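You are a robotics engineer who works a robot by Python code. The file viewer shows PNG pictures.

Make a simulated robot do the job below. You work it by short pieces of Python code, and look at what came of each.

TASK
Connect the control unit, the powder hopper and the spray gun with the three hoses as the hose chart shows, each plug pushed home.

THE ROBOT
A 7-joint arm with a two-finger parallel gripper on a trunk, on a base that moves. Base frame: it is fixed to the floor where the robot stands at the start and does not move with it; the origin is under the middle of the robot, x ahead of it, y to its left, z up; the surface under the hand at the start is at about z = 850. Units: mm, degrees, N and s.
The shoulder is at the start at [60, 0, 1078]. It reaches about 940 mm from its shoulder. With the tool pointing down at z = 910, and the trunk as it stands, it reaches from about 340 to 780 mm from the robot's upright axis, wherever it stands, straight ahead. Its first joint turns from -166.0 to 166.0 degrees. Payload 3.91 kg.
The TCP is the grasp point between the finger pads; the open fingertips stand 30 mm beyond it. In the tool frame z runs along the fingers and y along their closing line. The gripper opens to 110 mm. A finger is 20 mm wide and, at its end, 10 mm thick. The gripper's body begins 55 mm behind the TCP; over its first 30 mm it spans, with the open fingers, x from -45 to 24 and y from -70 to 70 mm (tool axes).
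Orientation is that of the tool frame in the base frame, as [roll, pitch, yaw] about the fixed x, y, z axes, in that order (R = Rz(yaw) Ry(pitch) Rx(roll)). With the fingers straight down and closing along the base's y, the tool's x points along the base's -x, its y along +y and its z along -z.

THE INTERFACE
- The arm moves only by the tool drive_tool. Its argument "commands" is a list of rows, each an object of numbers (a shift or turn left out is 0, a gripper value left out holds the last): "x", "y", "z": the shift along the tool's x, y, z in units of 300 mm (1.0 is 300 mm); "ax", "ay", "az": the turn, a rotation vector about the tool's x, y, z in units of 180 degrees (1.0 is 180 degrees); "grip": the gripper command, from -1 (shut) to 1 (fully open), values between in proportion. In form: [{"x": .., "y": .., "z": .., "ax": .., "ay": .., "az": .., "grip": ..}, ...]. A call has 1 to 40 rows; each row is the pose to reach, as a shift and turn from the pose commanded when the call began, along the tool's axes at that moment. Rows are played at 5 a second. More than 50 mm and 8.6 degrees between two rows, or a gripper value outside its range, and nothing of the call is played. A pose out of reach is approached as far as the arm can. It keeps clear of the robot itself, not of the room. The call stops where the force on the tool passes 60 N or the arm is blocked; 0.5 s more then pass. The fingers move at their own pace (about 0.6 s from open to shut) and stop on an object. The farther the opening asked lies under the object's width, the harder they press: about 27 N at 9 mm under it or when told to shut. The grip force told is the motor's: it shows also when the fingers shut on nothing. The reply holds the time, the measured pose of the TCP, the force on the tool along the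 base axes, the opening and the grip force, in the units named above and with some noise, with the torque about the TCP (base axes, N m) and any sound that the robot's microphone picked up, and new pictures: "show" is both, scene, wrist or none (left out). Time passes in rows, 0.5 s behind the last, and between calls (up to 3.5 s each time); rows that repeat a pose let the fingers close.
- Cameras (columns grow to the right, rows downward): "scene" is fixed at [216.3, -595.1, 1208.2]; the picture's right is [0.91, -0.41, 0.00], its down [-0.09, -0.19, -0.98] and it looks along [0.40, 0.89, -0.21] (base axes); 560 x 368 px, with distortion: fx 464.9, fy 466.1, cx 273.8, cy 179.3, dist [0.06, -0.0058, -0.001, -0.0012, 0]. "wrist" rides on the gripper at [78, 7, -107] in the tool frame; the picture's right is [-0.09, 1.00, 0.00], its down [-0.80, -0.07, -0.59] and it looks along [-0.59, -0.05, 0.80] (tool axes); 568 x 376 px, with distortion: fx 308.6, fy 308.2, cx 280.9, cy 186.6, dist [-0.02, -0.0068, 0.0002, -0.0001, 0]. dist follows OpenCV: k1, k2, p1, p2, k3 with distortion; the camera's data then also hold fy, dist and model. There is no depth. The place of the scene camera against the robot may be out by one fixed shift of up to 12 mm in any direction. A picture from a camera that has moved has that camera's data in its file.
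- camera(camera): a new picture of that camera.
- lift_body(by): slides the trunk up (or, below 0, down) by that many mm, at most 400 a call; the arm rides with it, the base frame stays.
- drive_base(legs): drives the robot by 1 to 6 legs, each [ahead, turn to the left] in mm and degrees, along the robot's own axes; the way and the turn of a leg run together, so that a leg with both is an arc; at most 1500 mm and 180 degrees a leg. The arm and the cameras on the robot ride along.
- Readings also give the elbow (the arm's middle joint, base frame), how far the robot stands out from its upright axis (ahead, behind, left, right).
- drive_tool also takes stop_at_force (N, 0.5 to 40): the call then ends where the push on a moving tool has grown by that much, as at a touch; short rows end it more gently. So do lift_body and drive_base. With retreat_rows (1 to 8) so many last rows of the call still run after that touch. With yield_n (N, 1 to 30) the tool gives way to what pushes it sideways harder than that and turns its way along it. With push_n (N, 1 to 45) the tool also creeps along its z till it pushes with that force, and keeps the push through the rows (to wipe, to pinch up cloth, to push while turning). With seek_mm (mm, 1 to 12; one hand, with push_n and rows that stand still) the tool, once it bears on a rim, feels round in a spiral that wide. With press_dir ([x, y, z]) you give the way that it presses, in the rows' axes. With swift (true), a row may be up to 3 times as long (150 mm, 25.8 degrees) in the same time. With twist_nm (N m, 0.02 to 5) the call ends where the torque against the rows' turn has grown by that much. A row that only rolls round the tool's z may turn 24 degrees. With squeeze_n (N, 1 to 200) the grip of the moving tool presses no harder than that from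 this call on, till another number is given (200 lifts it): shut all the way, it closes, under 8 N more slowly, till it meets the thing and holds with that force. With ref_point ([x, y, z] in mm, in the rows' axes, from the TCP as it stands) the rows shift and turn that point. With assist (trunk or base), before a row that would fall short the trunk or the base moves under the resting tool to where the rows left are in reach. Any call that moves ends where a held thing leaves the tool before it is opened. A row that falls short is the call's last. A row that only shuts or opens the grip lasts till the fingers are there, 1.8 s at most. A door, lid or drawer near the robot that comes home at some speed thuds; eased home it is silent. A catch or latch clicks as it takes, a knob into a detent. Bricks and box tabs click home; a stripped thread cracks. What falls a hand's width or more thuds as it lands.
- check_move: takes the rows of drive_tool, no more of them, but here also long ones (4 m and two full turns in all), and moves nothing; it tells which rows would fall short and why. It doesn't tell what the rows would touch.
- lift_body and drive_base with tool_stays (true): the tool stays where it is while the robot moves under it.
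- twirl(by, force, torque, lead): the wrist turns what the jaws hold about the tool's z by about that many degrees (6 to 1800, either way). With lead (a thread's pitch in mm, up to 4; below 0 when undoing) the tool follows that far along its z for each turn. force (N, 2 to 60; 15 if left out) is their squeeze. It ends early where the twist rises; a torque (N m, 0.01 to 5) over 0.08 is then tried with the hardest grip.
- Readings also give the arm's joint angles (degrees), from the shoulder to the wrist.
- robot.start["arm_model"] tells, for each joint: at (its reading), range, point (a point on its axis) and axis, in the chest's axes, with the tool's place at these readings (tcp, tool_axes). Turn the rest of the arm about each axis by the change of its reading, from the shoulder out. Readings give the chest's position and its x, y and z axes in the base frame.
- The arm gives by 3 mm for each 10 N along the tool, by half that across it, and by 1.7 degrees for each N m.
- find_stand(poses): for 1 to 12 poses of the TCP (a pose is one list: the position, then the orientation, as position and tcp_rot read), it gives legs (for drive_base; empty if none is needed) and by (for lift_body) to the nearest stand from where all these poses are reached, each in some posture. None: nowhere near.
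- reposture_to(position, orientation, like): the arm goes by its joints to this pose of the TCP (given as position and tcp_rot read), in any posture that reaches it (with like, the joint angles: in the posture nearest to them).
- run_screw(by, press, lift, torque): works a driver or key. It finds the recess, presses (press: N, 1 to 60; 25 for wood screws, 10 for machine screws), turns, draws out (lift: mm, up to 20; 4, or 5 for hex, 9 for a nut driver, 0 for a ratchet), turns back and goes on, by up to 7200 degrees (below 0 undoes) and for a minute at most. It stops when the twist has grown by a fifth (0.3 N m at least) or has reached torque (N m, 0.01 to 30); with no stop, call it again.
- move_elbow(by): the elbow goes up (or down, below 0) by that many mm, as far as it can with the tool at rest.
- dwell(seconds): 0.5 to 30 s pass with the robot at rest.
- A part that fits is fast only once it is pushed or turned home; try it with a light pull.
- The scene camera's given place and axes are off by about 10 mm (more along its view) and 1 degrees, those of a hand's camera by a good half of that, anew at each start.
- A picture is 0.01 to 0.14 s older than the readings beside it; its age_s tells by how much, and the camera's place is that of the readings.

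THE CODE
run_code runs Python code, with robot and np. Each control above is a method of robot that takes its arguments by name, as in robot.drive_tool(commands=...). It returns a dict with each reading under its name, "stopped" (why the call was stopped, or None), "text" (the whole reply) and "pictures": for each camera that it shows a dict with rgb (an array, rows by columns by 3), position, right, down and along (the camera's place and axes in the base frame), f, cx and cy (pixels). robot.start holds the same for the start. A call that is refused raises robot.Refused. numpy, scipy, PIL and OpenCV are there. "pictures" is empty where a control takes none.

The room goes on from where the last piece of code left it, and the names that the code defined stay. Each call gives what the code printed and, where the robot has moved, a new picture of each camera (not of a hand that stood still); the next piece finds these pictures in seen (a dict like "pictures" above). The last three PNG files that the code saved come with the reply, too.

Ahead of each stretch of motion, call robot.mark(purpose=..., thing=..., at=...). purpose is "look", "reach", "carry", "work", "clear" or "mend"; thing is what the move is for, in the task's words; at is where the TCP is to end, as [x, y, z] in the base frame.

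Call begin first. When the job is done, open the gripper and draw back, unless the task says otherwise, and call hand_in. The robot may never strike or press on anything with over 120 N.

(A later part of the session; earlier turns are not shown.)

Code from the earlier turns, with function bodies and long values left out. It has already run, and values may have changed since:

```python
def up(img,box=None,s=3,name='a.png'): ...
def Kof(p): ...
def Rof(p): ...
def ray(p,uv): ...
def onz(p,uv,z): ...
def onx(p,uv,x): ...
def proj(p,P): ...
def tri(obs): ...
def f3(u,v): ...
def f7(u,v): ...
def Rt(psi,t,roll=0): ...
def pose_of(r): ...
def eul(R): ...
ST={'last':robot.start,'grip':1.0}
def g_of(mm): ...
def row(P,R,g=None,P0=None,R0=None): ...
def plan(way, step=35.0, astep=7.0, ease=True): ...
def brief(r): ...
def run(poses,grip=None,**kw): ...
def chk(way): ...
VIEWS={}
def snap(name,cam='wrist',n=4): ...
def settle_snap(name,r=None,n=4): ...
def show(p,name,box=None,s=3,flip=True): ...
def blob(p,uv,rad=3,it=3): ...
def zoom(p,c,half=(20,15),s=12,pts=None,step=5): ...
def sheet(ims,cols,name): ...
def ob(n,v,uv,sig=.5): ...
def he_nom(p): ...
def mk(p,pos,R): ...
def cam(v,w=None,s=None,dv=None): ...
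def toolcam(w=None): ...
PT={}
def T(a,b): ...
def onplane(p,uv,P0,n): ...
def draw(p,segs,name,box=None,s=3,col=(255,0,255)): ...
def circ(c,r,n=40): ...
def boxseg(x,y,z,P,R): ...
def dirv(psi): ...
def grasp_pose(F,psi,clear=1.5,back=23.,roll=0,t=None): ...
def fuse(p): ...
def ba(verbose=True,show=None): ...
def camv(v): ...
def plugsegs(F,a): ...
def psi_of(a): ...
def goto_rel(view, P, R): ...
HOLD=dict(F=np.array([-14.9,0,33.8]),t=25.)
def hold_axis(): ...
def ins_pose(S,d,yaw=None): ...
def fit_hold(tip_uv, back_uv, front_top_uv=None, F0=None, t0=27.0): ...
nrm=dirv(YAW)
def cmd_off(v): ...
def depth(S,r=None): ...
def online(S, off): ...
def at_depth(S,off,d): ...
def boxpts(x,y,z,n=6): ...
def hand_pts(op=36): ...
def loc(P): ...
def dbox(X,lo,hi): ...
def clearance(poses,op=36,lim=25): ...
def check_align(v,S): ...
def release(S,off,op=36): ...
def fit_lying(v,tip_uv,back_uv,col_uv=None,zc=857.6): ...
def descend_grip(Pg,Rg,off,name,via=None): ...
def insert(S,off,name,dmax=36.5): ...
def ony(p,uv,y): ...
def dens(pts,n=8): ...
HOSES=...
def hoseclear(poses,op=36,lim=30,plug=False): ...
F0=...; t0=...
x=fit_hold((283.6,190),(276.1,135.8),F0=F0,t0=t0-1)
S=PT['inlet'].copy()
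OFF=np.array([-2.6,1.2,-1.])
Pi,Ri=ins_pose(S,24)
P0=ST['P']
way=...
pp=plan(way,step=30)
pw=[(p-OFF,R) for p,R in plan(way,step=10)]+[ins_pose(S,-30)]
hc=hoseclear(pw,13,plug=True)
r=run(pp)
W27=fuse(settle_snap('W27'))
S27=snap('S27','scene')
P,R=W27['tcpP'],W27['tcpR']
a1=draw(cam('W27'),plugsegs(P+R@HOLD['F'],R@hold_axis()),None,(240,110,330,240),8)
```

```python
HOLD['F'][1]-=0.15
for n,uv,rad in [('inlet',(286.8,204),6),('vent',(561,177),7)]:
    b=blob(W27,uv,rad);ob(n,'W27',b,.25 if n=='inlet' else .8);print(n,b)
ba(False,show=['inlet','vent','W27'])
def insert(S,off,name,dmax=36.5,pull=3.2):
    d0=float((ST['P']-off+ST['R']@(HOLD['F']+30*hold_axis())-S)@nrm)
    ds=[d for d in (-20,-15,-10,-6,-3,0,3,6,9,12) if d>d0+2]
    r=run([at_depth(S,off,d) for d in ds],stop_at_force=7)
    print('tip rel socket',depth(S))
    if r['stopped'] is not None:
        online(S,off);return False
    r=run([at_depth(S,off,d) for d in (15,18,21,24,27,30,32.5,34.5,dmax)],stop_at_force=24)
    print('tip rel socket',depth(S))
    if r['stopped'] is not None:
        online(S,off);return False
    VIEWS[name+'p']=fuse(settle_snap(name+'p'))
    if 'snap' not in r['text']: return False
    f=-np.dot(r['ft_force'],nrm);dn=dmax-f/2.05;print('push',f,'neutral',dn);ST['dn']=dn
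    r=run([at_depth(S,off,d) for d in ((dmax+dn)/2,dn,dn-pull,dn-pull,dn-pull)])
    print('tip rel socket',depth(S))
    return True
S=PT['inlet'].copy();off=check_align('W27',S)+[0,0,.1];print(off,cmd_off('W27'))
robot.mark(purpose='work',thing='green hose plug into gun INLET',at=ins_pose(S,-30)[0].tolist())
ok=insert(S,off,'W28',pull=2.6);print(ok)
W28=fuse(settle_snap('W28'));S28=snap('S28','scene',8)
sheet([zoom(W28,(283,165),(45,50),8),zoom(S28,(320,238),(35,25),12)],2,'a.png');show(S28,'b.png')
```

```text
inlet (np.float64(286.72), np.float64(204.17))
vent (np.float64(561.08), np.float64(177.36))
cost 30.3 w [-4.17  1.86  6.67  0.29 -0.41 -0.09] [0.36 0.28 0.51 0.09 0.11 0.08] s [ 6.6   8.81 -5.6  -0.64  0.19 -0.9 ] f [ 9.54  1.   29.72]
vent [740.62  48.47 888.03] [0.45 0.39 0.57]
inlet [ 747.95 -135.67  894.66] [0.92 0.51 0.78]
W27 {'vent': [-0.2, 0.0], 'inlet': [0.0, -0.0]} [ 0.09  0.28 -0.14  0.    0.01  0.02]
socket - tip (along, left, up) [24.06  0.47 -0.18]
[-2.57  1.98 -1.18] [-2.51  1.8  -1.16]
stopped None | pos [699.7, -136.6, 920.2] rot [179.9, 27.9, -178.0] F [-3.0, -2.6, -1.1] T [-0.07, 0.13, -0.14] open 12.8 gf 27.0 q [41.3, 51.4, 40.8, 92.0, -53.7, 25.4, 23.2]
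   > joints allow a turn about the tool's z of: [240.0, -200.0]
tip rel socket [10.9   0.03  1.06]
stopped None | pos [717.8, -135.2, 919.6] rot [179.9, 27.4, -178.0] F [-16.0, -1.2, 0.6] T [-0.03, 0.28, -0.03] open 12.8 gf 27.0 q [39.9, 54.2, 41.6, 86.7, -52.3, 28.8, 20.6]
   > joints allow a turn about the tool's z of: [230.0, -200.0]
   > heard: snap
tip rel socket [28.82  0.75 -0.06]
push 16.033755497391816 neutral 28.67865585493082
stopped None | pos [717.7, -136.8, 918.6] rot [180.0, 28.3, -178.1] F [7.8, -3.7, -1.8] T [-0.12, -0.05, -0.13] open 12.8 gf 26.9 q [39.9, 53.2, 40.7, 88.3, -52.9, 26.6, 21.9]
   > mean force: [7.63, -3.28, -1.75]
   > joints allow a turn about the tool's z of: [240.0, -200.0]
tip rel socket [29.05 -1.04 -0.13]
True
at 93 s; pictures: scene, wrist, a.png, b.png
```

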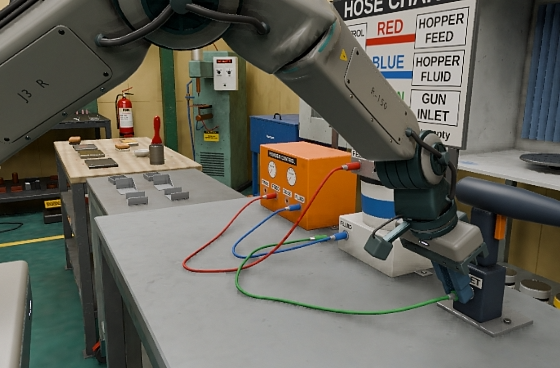

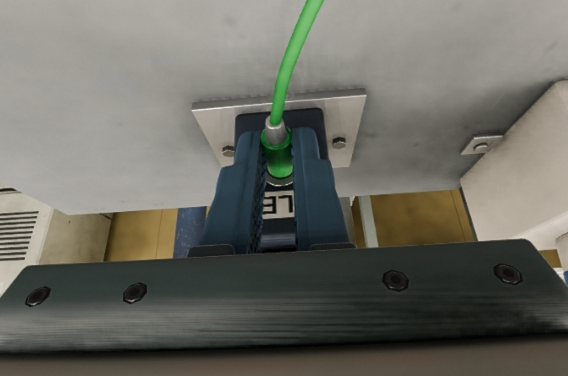

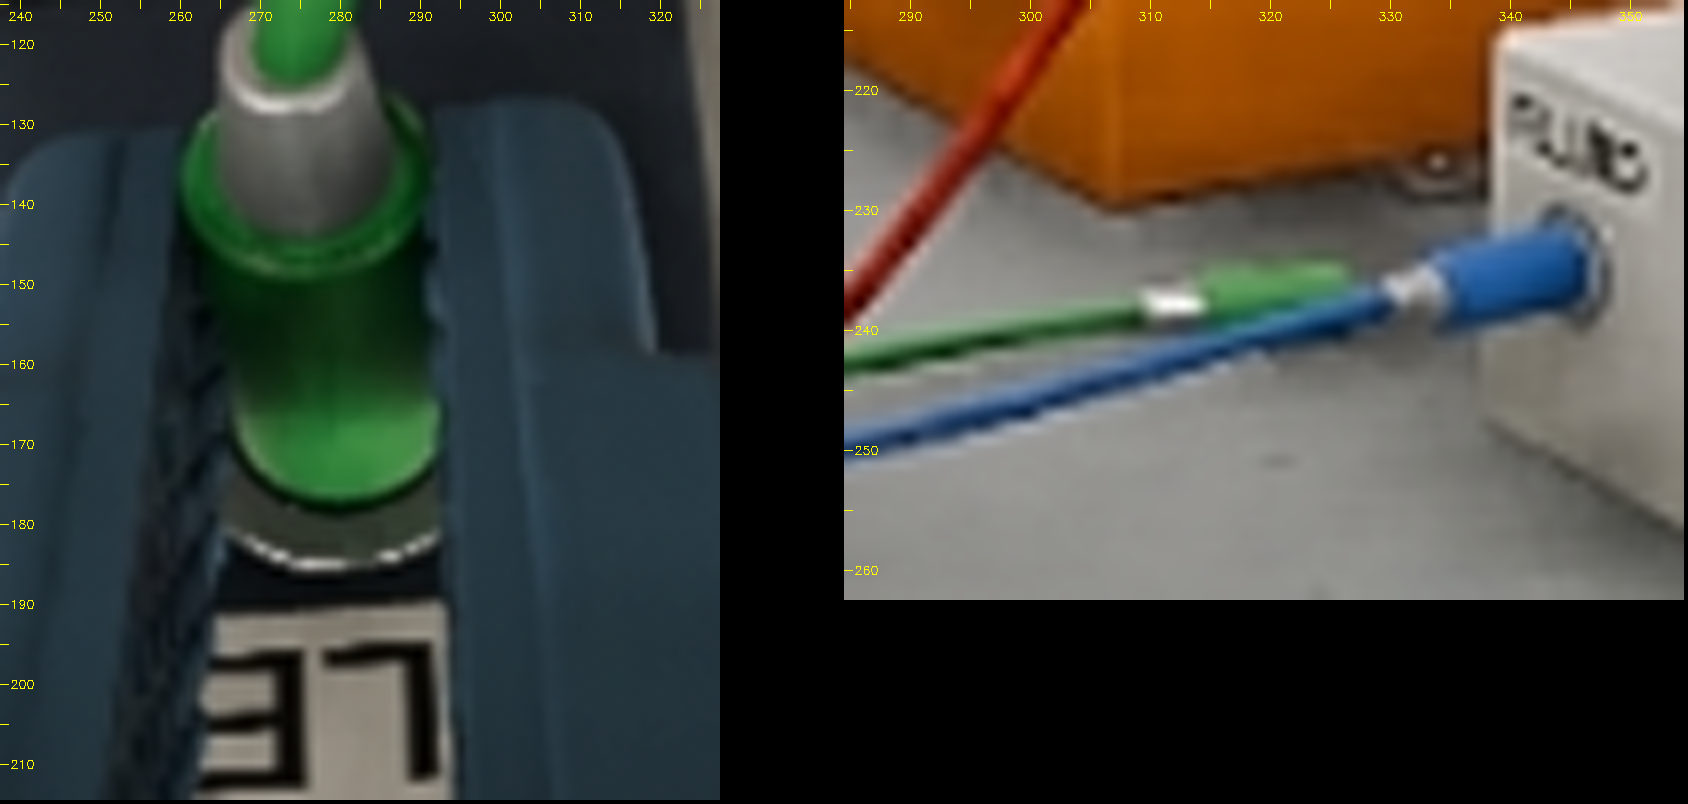

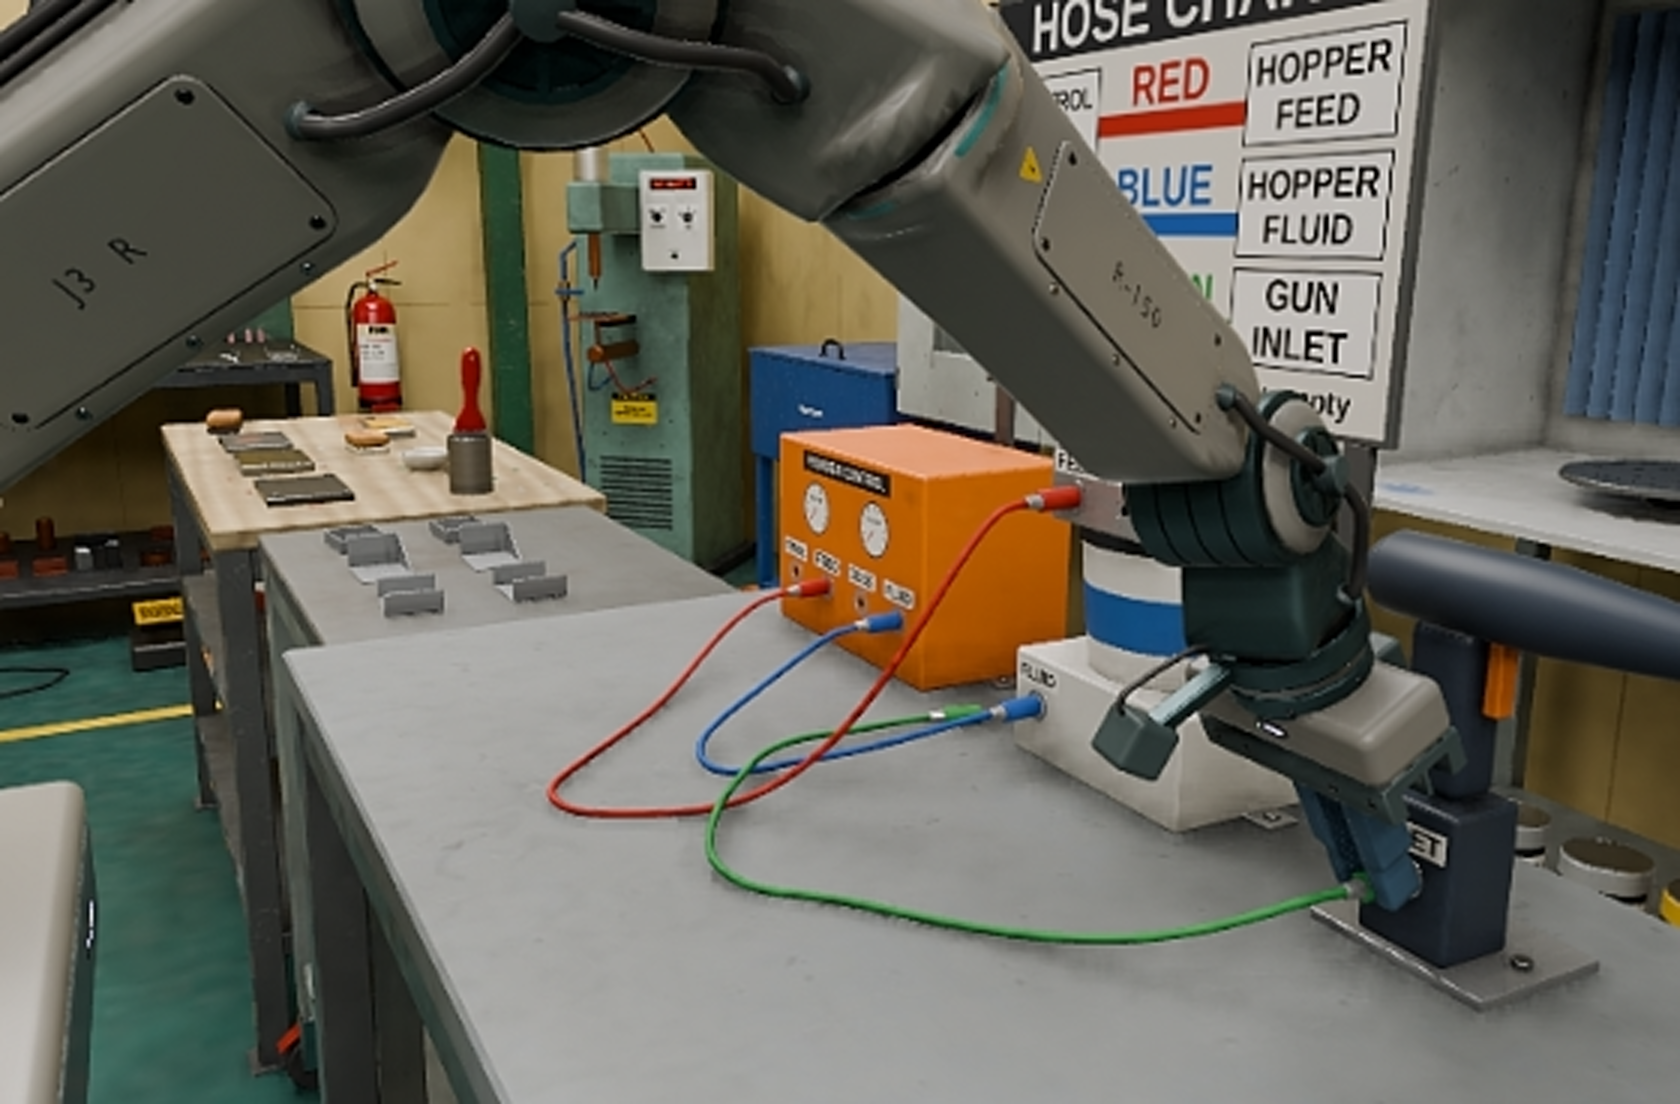

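```python
ST['dn']=29.4
Sc=cam('S28')
col=onz(Sc,(309.3,238.1),857.5);bk=onz(Sc,(314,237.8),857.5);ff=onz(Sc,(326,237.3),857.5);print(col,bk,ff,psi_of(ff-col),np.linalg.norm(ff-col))
print('green',[onz(Sc,f3(*q),853).round().tolist() for q in [(900,720),(850,729),(800,738),(760,755),(725,790),(710,840),(730,880),(800,897),(950,922),(1100,940)]])
for q in [(1000,513),(960,565),(925,620),(880,685),(835,740),(790,775),(740,800),(680,812),(600,814),(552,795)]:
    print(q,[ony(Sc,f3(*q),y).round().tolist() for y in (100,125,150)],onz(Sc,f3(*q),853).round())
psi=psi_of(ff-col);F=col+38*dirv(psi)
Pg,Rg=grasp_pose(F,psi,clear=1.2,back=23.5);print(F,Pg,clearance([(Pg,Rg)],30),clearance([(Pg+[0,0,55],Rg)],30))
draw(Sc,plugsegs(F,dirv(psi)),'a.png',(290,220,350,255),18)
```

```text
[702.87 246.16 857.5 ] [713.08 243.51 857.5 ] [738.44 235.26 857.5 ] -17.033892983265684 37.20550750383395
green [[685.0, 257.0, 853.0], [644.0, 256.0, 853.0], [604.0, 255.0, 853.0], [567.0, 237.0, 853.0], [523.0, 191.0, 853.0], [488.0, 126.0, 853.0], [480.0, 74.0, 853.0], [507.0, 40.0, 853.0], [565.0, -18.0, 853.0], [624.0, -65.0, 853.0]]
(1000, 513) [[664.0, 100.0, 1037.0], [680.0, 125.0, 1031.0], [696.0, 150.0, 1025.0]] [1155.  863.  853.]
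(960, 565) [[638.0, 100.0, 1008.0], [653.0, 125.0, 1001.0], [668.0, 150.0, 994.0]] [969. 648. 853.]
(925, 620) [[615.0, 100.0, 977.0], [629.0, 125.0, 969.0], [643.0, 150.0, 961.0]] [831. 479. 853.]
(880, 685) [[585.0, 100.0, 942.0], [599.0, 125.0, 932.0], [612.0, 150.0, 923.0]] [709. 333. 853.]
(835, 740) [[556.0, 100.0, 913.0], [569.0, 125.0, 902.0], [581.0, 150.0, 891.0]] [625. 241. 853.]
(790, 775) [[528.0, 100.0, 896.0], [539.0, 125.0, 885.0], [550.0, 150.0, 874.0]] [571. 196. 853.]
(740, 800) [[497.0, 100.0, 886.0], [507.0, 125.0, 875.0], [517.0, 150.0, 863.0]] [526. 173. 853.]
(680, 812) [[461.0, 100.0, 886.0], [470.0, 125.0, 874.0], [479.0, 150.0, 863.0]] [486. 171. 853.]
(600, 814) [[416.0, 100.0, 893.0], [423.0, 125.0, 882.0], [430.0, 150.0, 871.0]] [441. 190. 853.]
(552, 795) [[390.0, 100.0, 909.0], [397.0, 125.0, 898.0], [403.0, 150.0, 888.0]] [422. 231. 853.]
[739.2  235.03 857.5 ] [712.23 243.29 882.87] {('fing', 'table'): (1.2, 0), ('rail', 'ctl'): (8.1, 0), ('wrist', 'ctl'): (20.3, 0)} {('rail', 'ctl'): (8.1, 0)}
at 93 s; pictures: a.png
```

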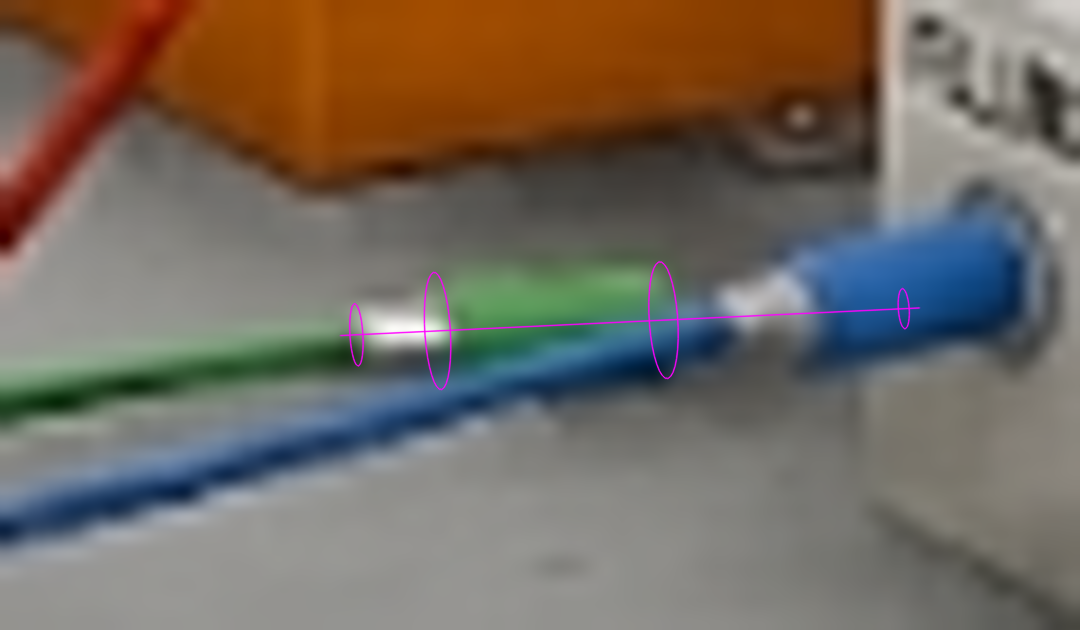

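```python
HOSES['redarch']=dens([(737,128,1036),(699,127,1036),(680,123,1031),(653,122,1002),(629,123,970),(599,125,932),(569,132,899),(545,140,878),(522,160,858),(486,171,853),(441,190,853)])
HOSES['greenI']=dens([(748,-135,895),(710,-137,895),(670,-125,880),(624,-80,857),(565,-18,853)])
psi=-19.
Pg,Rg=grasp_pose(F,psi,clear=1.2,back=23.5,t=32)
Ph=Pg-35*Rg[:,2]+[-6,0,18]
OFF=np.array([-2.6,1.4,-1.1]);P0=ST['P']
way=[(P0+[-25,-1,42],ST['R']),((635,-20,1015),Rt(-3,30)),((605,125,1030),Rt(-10,31)),((635,235,990),Rt(-17,32)),(Ph+OFF,Rg)]
pp=plan(way,step=38);pw=[(p-OFF,R) for p,R in plan(way,step=10)]+[(Pg,Rg)];print(len(pp),Ph,clearance(pw,30),hoseclear(pw,30,40));chk(pp+[(Pg+OFF,Rg)])
```

```text
17 [686.43 251.13 930.02] {('fing', 'gun'): (11.5, 0), ('box', 'gun'): (20.6, 0), ('fing', 'table'): (1.2, 57), ('rail', 'ctl'): (10.4, 57)} {('fing', 'greenI'): (14.0, 0), ('fing', 'redarch'): (18.2, 32), ('rail', 'blueC'): (30.0, 57), ('cam', 'blueC'): (36.6, 57)}
every row is in reach
at 93 s; pictures: scene, wrist
```

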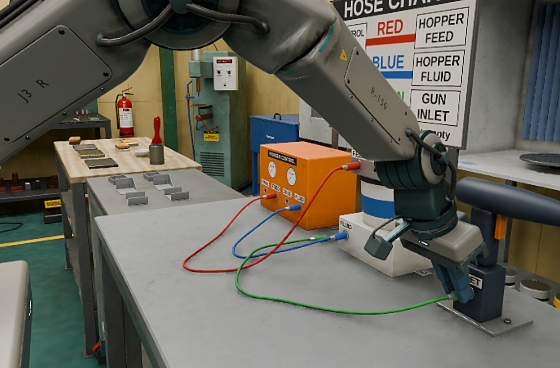

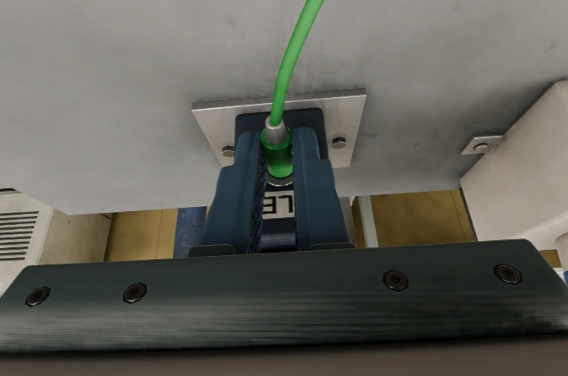

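```python
way=[(P0+[-25,-1,42],ST['R']),((630,-20,1020),Rt(-3,30)),((595,125,1042),Rt(-10,31)),((630,238,995),Rt(-17,32)),(Ph+OFF,Rg)]
print(hoseclear([(p-OFF,R) for p,R in plan(way,step=10)],30,40))
robot.mark(purpose='clear',thing='green hose plug in gun INLET',at=(P0+[-25,-1,42]).tolist())
release(S,off,30)
robot.mark(purpose='reach',thing='second green hose plug',at=Pg.tolist())
r=run(plan(way,step=38));print(r['elbow'])
W29=fuse(settle_snap('W29'));W29['cmdP']=ST['P'].copy();S29=snap('S29','scene')
print(W29['tcpP'],ST['P'])
sheet([zoom(W29,(278,105),(45,65),8)],2,'a.png');show(W29,'b.png')
```

```text
{('fing', 'greenI'): (14.0, 0), ('fing', 'redarch'): (32.7, 32)}
stopped None | pos [716.0, -133.1, 919.9] rot [179.8, 28.0, -178.1] F [0.0, -0.5, 0.0] T [0.01, 0.01, -0.01] open 29.9 gf 0.0 q [39.9, 53.4, 41.1, 87.9, -52.4, 27.4, 21.4]
   > joints allow a turn about the tool's z of: [240.0, -200.0]
stopped None | pos [686.2, 251.9, 929.2] rot [-179.9, 31.9, 161.3] F [0.5, -0.4, 0.3] T [0.02, 0.0, 0.01] open 29.9 gf 0.0 q [-11.7, 51.1, 27.3, 83.0, -68.6, 46.3, 93.5]
   > joints allow a turn about the tool's z of: [160.0, -270.0]
[367.2, 79.0, 1292.0]
[686.59 251.42 929.65] [683.83 252.53 928.92]
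at 98 s; pictures: scene, wrist, a.png, b.png
```

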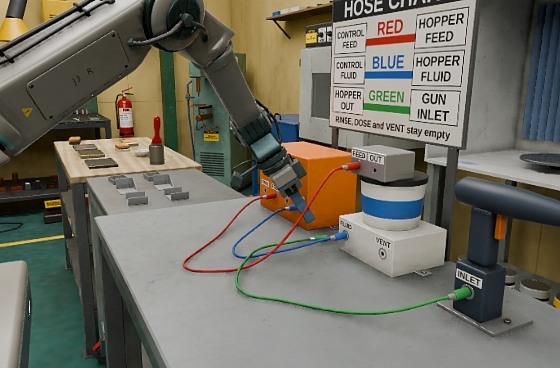

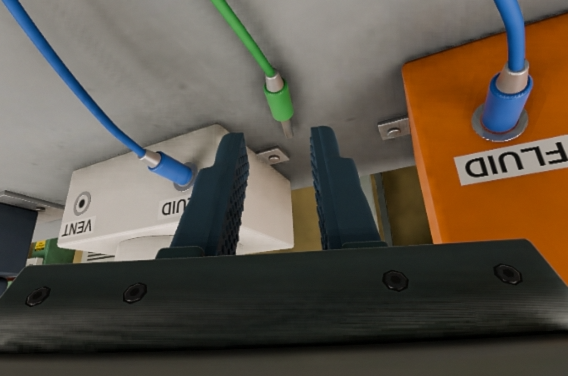

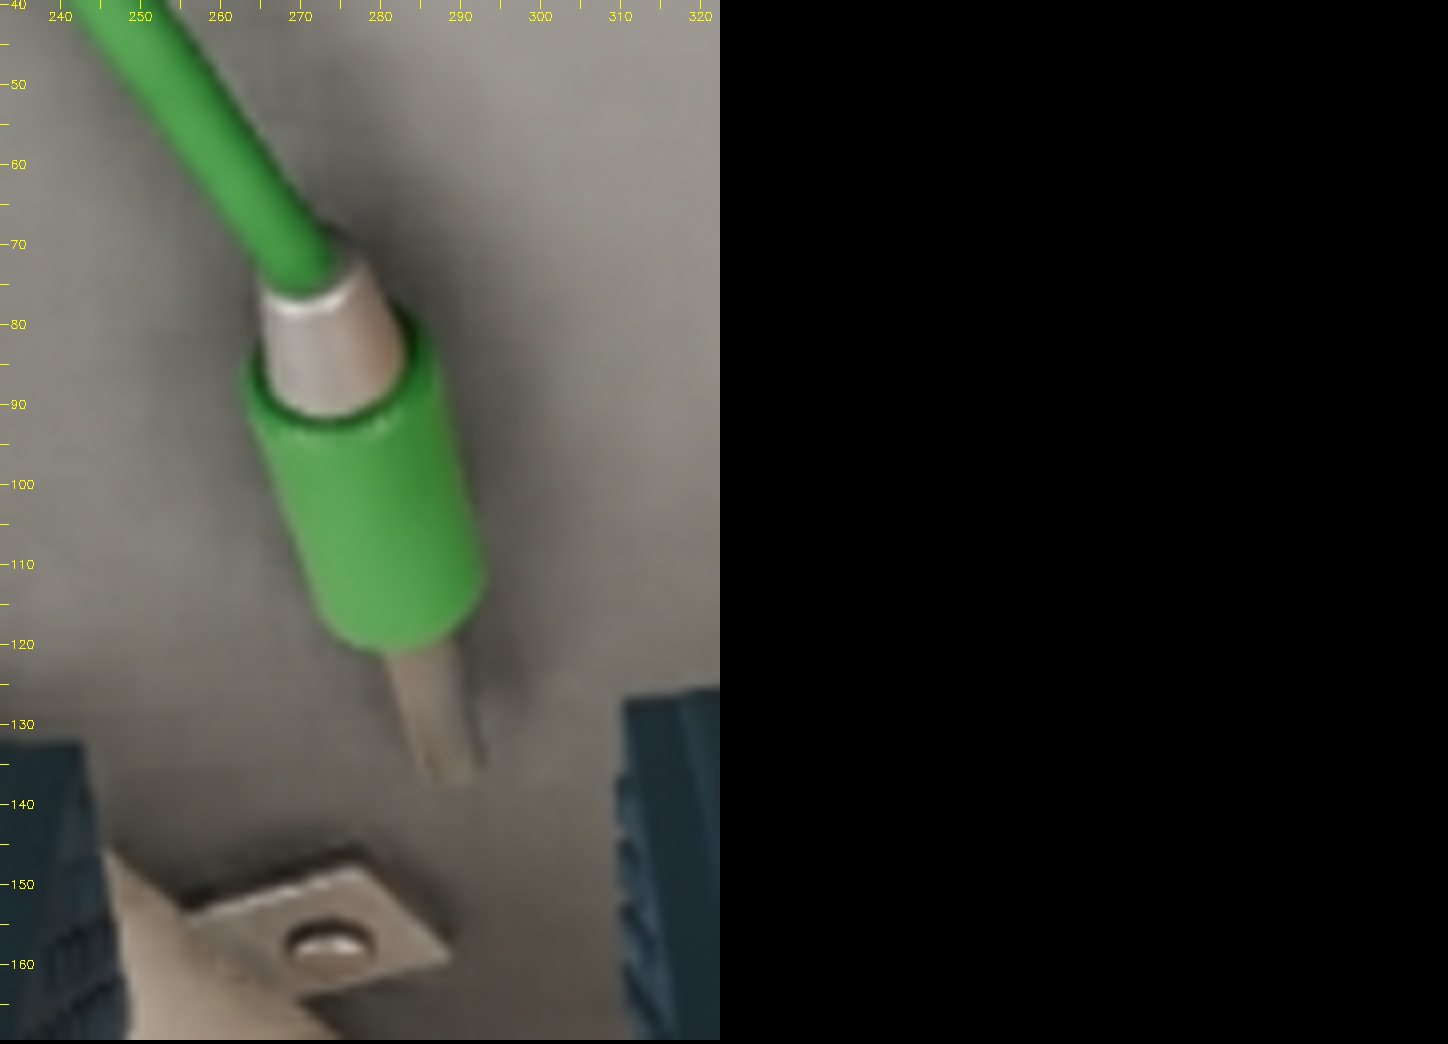

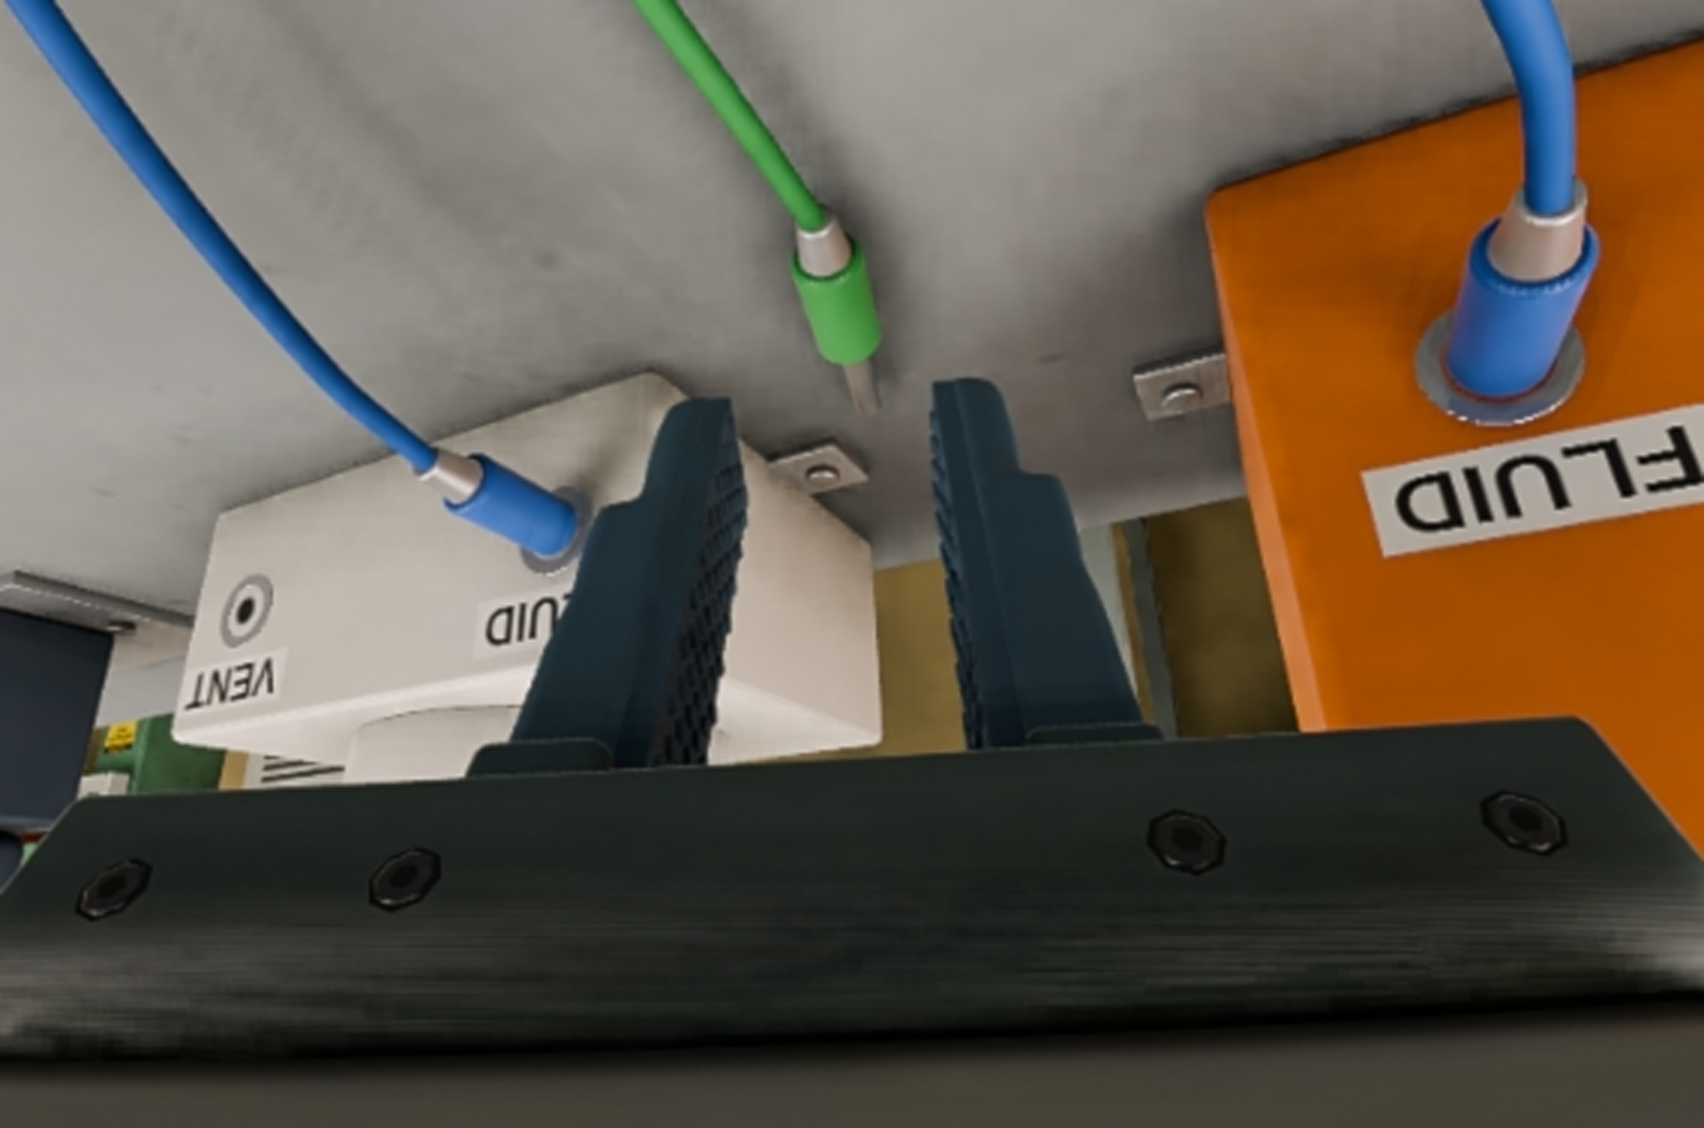

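```python
ob('vent','W29',blob(W29,f3(246,611),4),.4);ob('hopL','W29',f3(652,369),1.2);ob('ctlR','W29',f3(1208,195),2.)
ba(False,show=['vent','W29','hout','ctlR'])
F,a=fit_lying('W29',(288.8,135.7),(274.7,85.3),(271.2,72.7))
psi=psi_of(a);Pg,Rg=grasp_pose(F,psi,clear=1.2,back=23.5,t=31)
off=cmd_off('W29');print(off,Pg)
pw=[(p-off,R) for p,R in plan([(Pg-6*dirv(psi)+[0,0,18]+off,Rg),(Pg+off,Rg)],step=12)];print(clearance(pw,30),hoseclear(pw,30))
c=camv('W29')
sheet([draw(c,plugsegs(F,a),None,(245,55,315,150),8),draw(c,plugsegs(PT['hfluid'],nrm)[:2]+plugsegs(PT['hfluid'],nrm)[3:4],None,(130,135,205,200),8),draw(c,plugsegs(PT['cfluid'],nrm)[:2]+plugsegs(PT['cfluid'],nrm)[3:4],None,(465,50,540,150),8)],3,'a.png')
```

```text
cost 31.0 w [-4.16  1.88  6.65  0.29 -0.41 -0.08] [0.36 0.28 0.51 0.09 0.11 0.08] s [ 6.59  8.88 -5.59 -0.64  0.19 -0.9 ] f [ 9.54  1.01 29.71]
vent [740.59  48.43 888.07] [0.43 0.38 0.56]
hout [ 739.74   80.38 1035.77] [0.78 0.44 0.62]
ctlR [734.04 311.56 851.29] [2.33 1.17 1.9 ]
W29 {'vent': [-0.0, -0.1], 'hopL': [0.3, 0.5], 'ctlR': [0.7, -0.4]} [-0.03  0.17 -0.08  0.03  0.01  0.  ]
lying [738.73 235.22 857.53 -13.75  -0.32] cost 0.25
[-2.73  0.94 -0.64] [709.23 242.44 882.47]
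{('rail', 'ctl'): (16.1, 6), ('fing', 'table'): (1.2, 6)} {}
at 98 s; pictures: a.png
```

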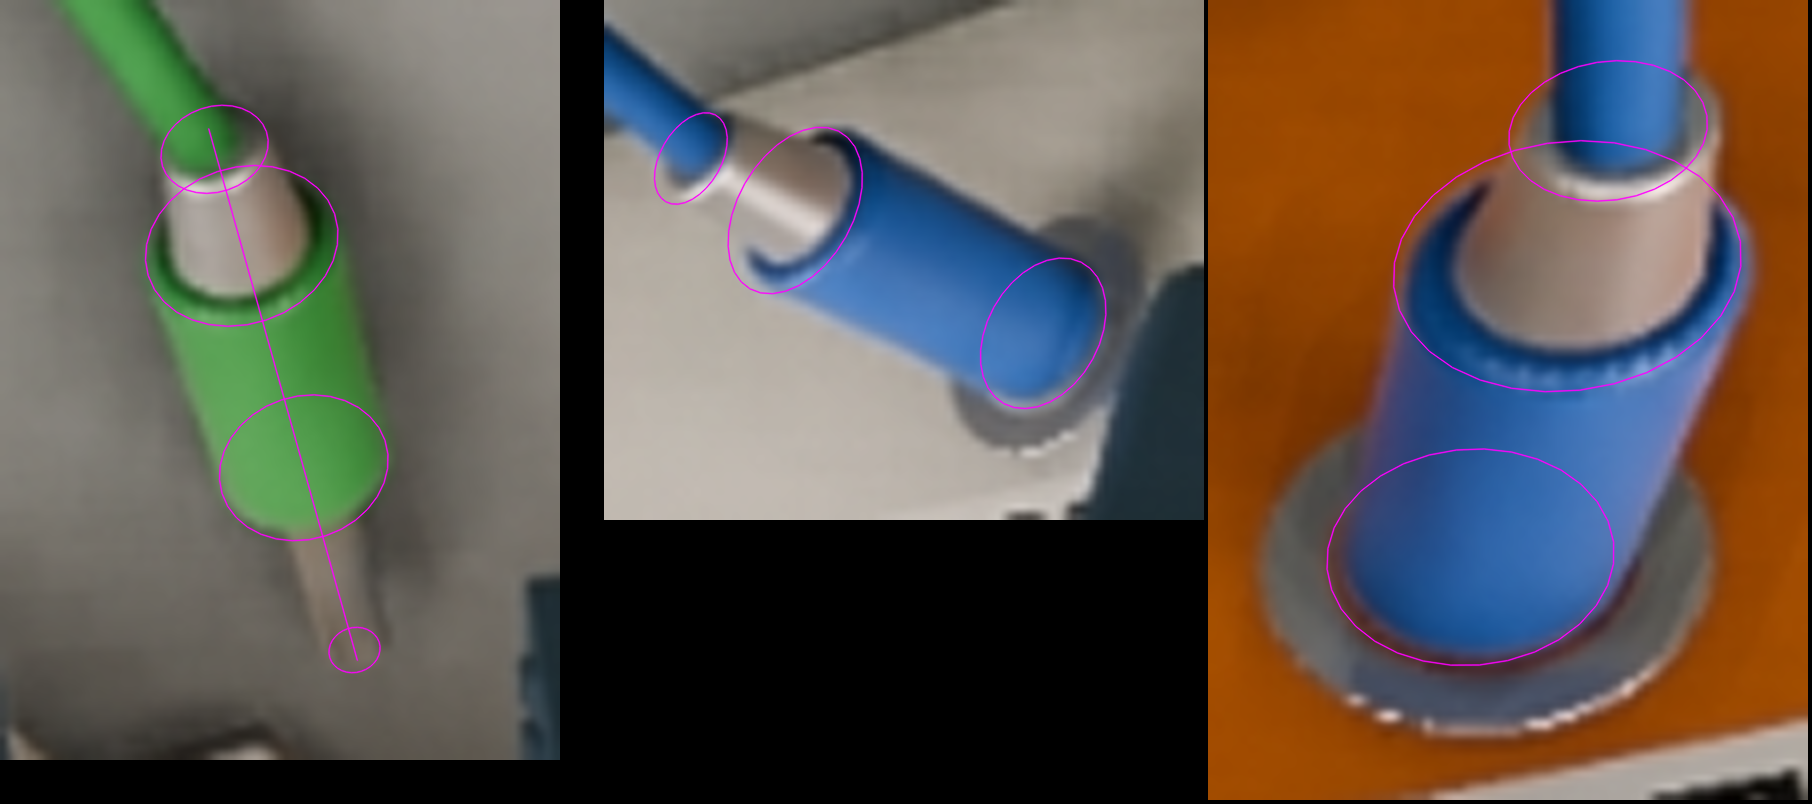

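```python
W30=descend_grip(Pg,Rg,off,'W30',via=Pg-6*dirv(psi)+[0,0,18])
if W30 is not None:
    P,R=W30['tcpP'],W30['tcpR'];F0=R.T@(F-P);a0=R.T@a;t0=np.degrees(np.arctan2(a0[2],-a0[0]));print(F0,t0)
    sheet([zoom(W30,(278,160),(35,50),11)],1,'a.png')
```

```text
stopped None | pos [708.8, 241.6, 883.1] rot [-179.9, 31.0, 165.9] F [0.1, 0.1, -0.1] T [0.03, -0.03, 0.03] open 29.9 gf 0.0 q [-10.5, 56.6, 25.9, 79.9, -70.7, 40.9, 89.1]
   > joints allow a turn about the tool's z of: [170.0, -260.0]
stopped None | pos [708.7, 241.6, 883.1] rot [-179.8, 30.9, 166.3] F [1.0, 0.6, -0.2] T [-0.01, -0.03, -0.01] open 12.7 gf 27.1 q [-10.3, 56.6, 26.0, 80.1, -70.8, 40.6, 88.8]
   > mean force: [-0.12, 0.18, 0.07]
   > joints allow a turn about the tool's z of: [170.0, -260.0]
[709.37 240.64 883.01]
[-12.45   1.73  37.19] 31.30192216190982
at 101 s; pictures: scene, wrist, a.png
```

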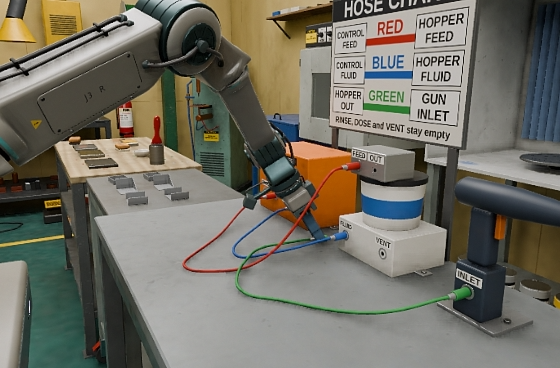

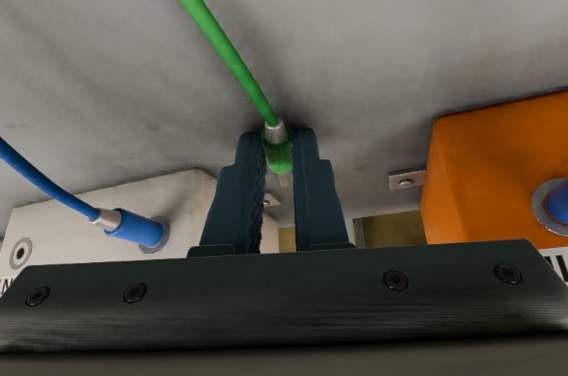

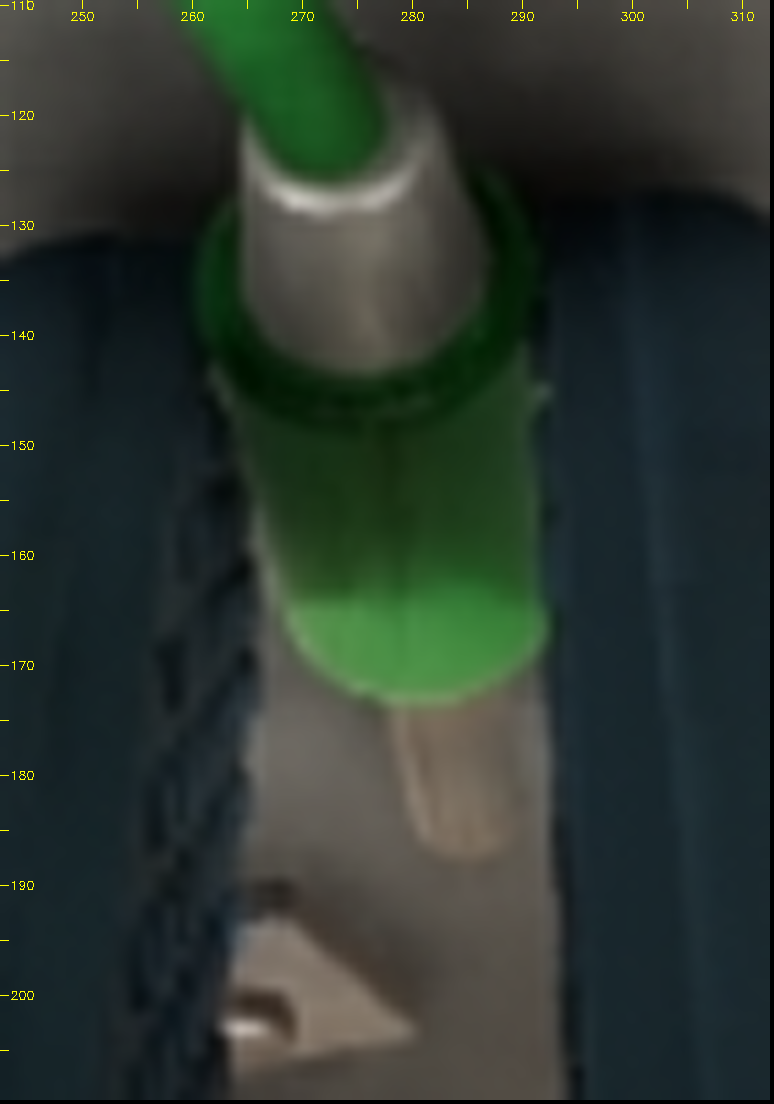

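```python
F0[1]=0
x=fit_hold((284.7,184.4),(275.8,135),F0=F0,t0=t0-.3);HOLD.update(F=x[:3]+np.array([0,30*np.radians(x[4]),0]),t=x[3])
S=PT['hout'].copy();OFF=np.array([-2.7,1.5,-1.1])
Pi,Ri=ins_pose(S,22);P0=ST['P']
way=[(P0+[-40,0,50],Rt(-14,31)),((590,200,1015),Rt(-14,31)),((572,115,1052),Rt(-10,31)),((605,77,1061),Rt(-2,31)),(Pi+OFF,Ri)]
pp=plan(way,step=30);pw=[(p-OFF,R) for p,R in plan(way,step=10)]+[ins_pose(S,-30)];hc=hoseclear(pw,13,40,plug=True);print(len(pp),clearance(pw,13),hc);chk(pp+[(ins_pose(S,-37)[0]+OFF,Ri)])
assert min([v[0] for v in hc.values()]+[99])>18
robot.mark(purpose='carry',thing='green hose plug to hopper OUT',at=ins_pose(S,0)[0].tolist())
r=run(pp);print(r['elbow'])
W31=fuse(settle_snap('W31'));W31['cmdP']=ST['P'].copy();S31=snap('S31','scene')
print(W31['tcpP'],ST['P'])
P,R=W31['tcpP'],W31['tcpR']
a1=draw(cam('W31'),plugsegs(P+R@HOLD['F'],R@hold_axis()),None,(240,110,330,240),8)
sheet([a1,zoom(W31,(285,175),(45,65),8)],2,'b.png');show(S31,'a.png')
print(proj(cam('W31'),[S,PT['vent']]))
```

```text
hold [-13.41   0.09  37.02  31.24   0.07] cost 0.26296188909679846
15 {('fing', 'table'): (4.4, 0), ('rail', 'ctl'): (18.3, 0), ('fing', 'head'): (6.3, 41), ('fing', 'bucket'): (24.8, 41)} {('rail', 'blueC'): (37.8, 0), ('plug', 'redarch'): (25.4, 25), ('fing', 'redarch'): (29.5, 40)}
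every row is in reach
stopped None | pos [657.6, 77.5, 1058.5] rot [179.9, 31.2, -177.7] F [0.2, -0.3, 0.5] T [-0.02, -0.01, 0.01] open 12.7 gf 27.4 q [23.5, 30.0, 42.6, 101.6, -49.2, 31.8, 44.7]
   > joints allow a turn about the tool's z of: [220.0, -230.0]
[270.3, -62.3, 1391.5]
[ 657.81   77.57 1059.44] [ 654.44   78.65 1059.37]
[[285.83 197.66]
 [240.96  40.16]]
at 105 s; pictures: scene, wrist, b.png, a.png
```

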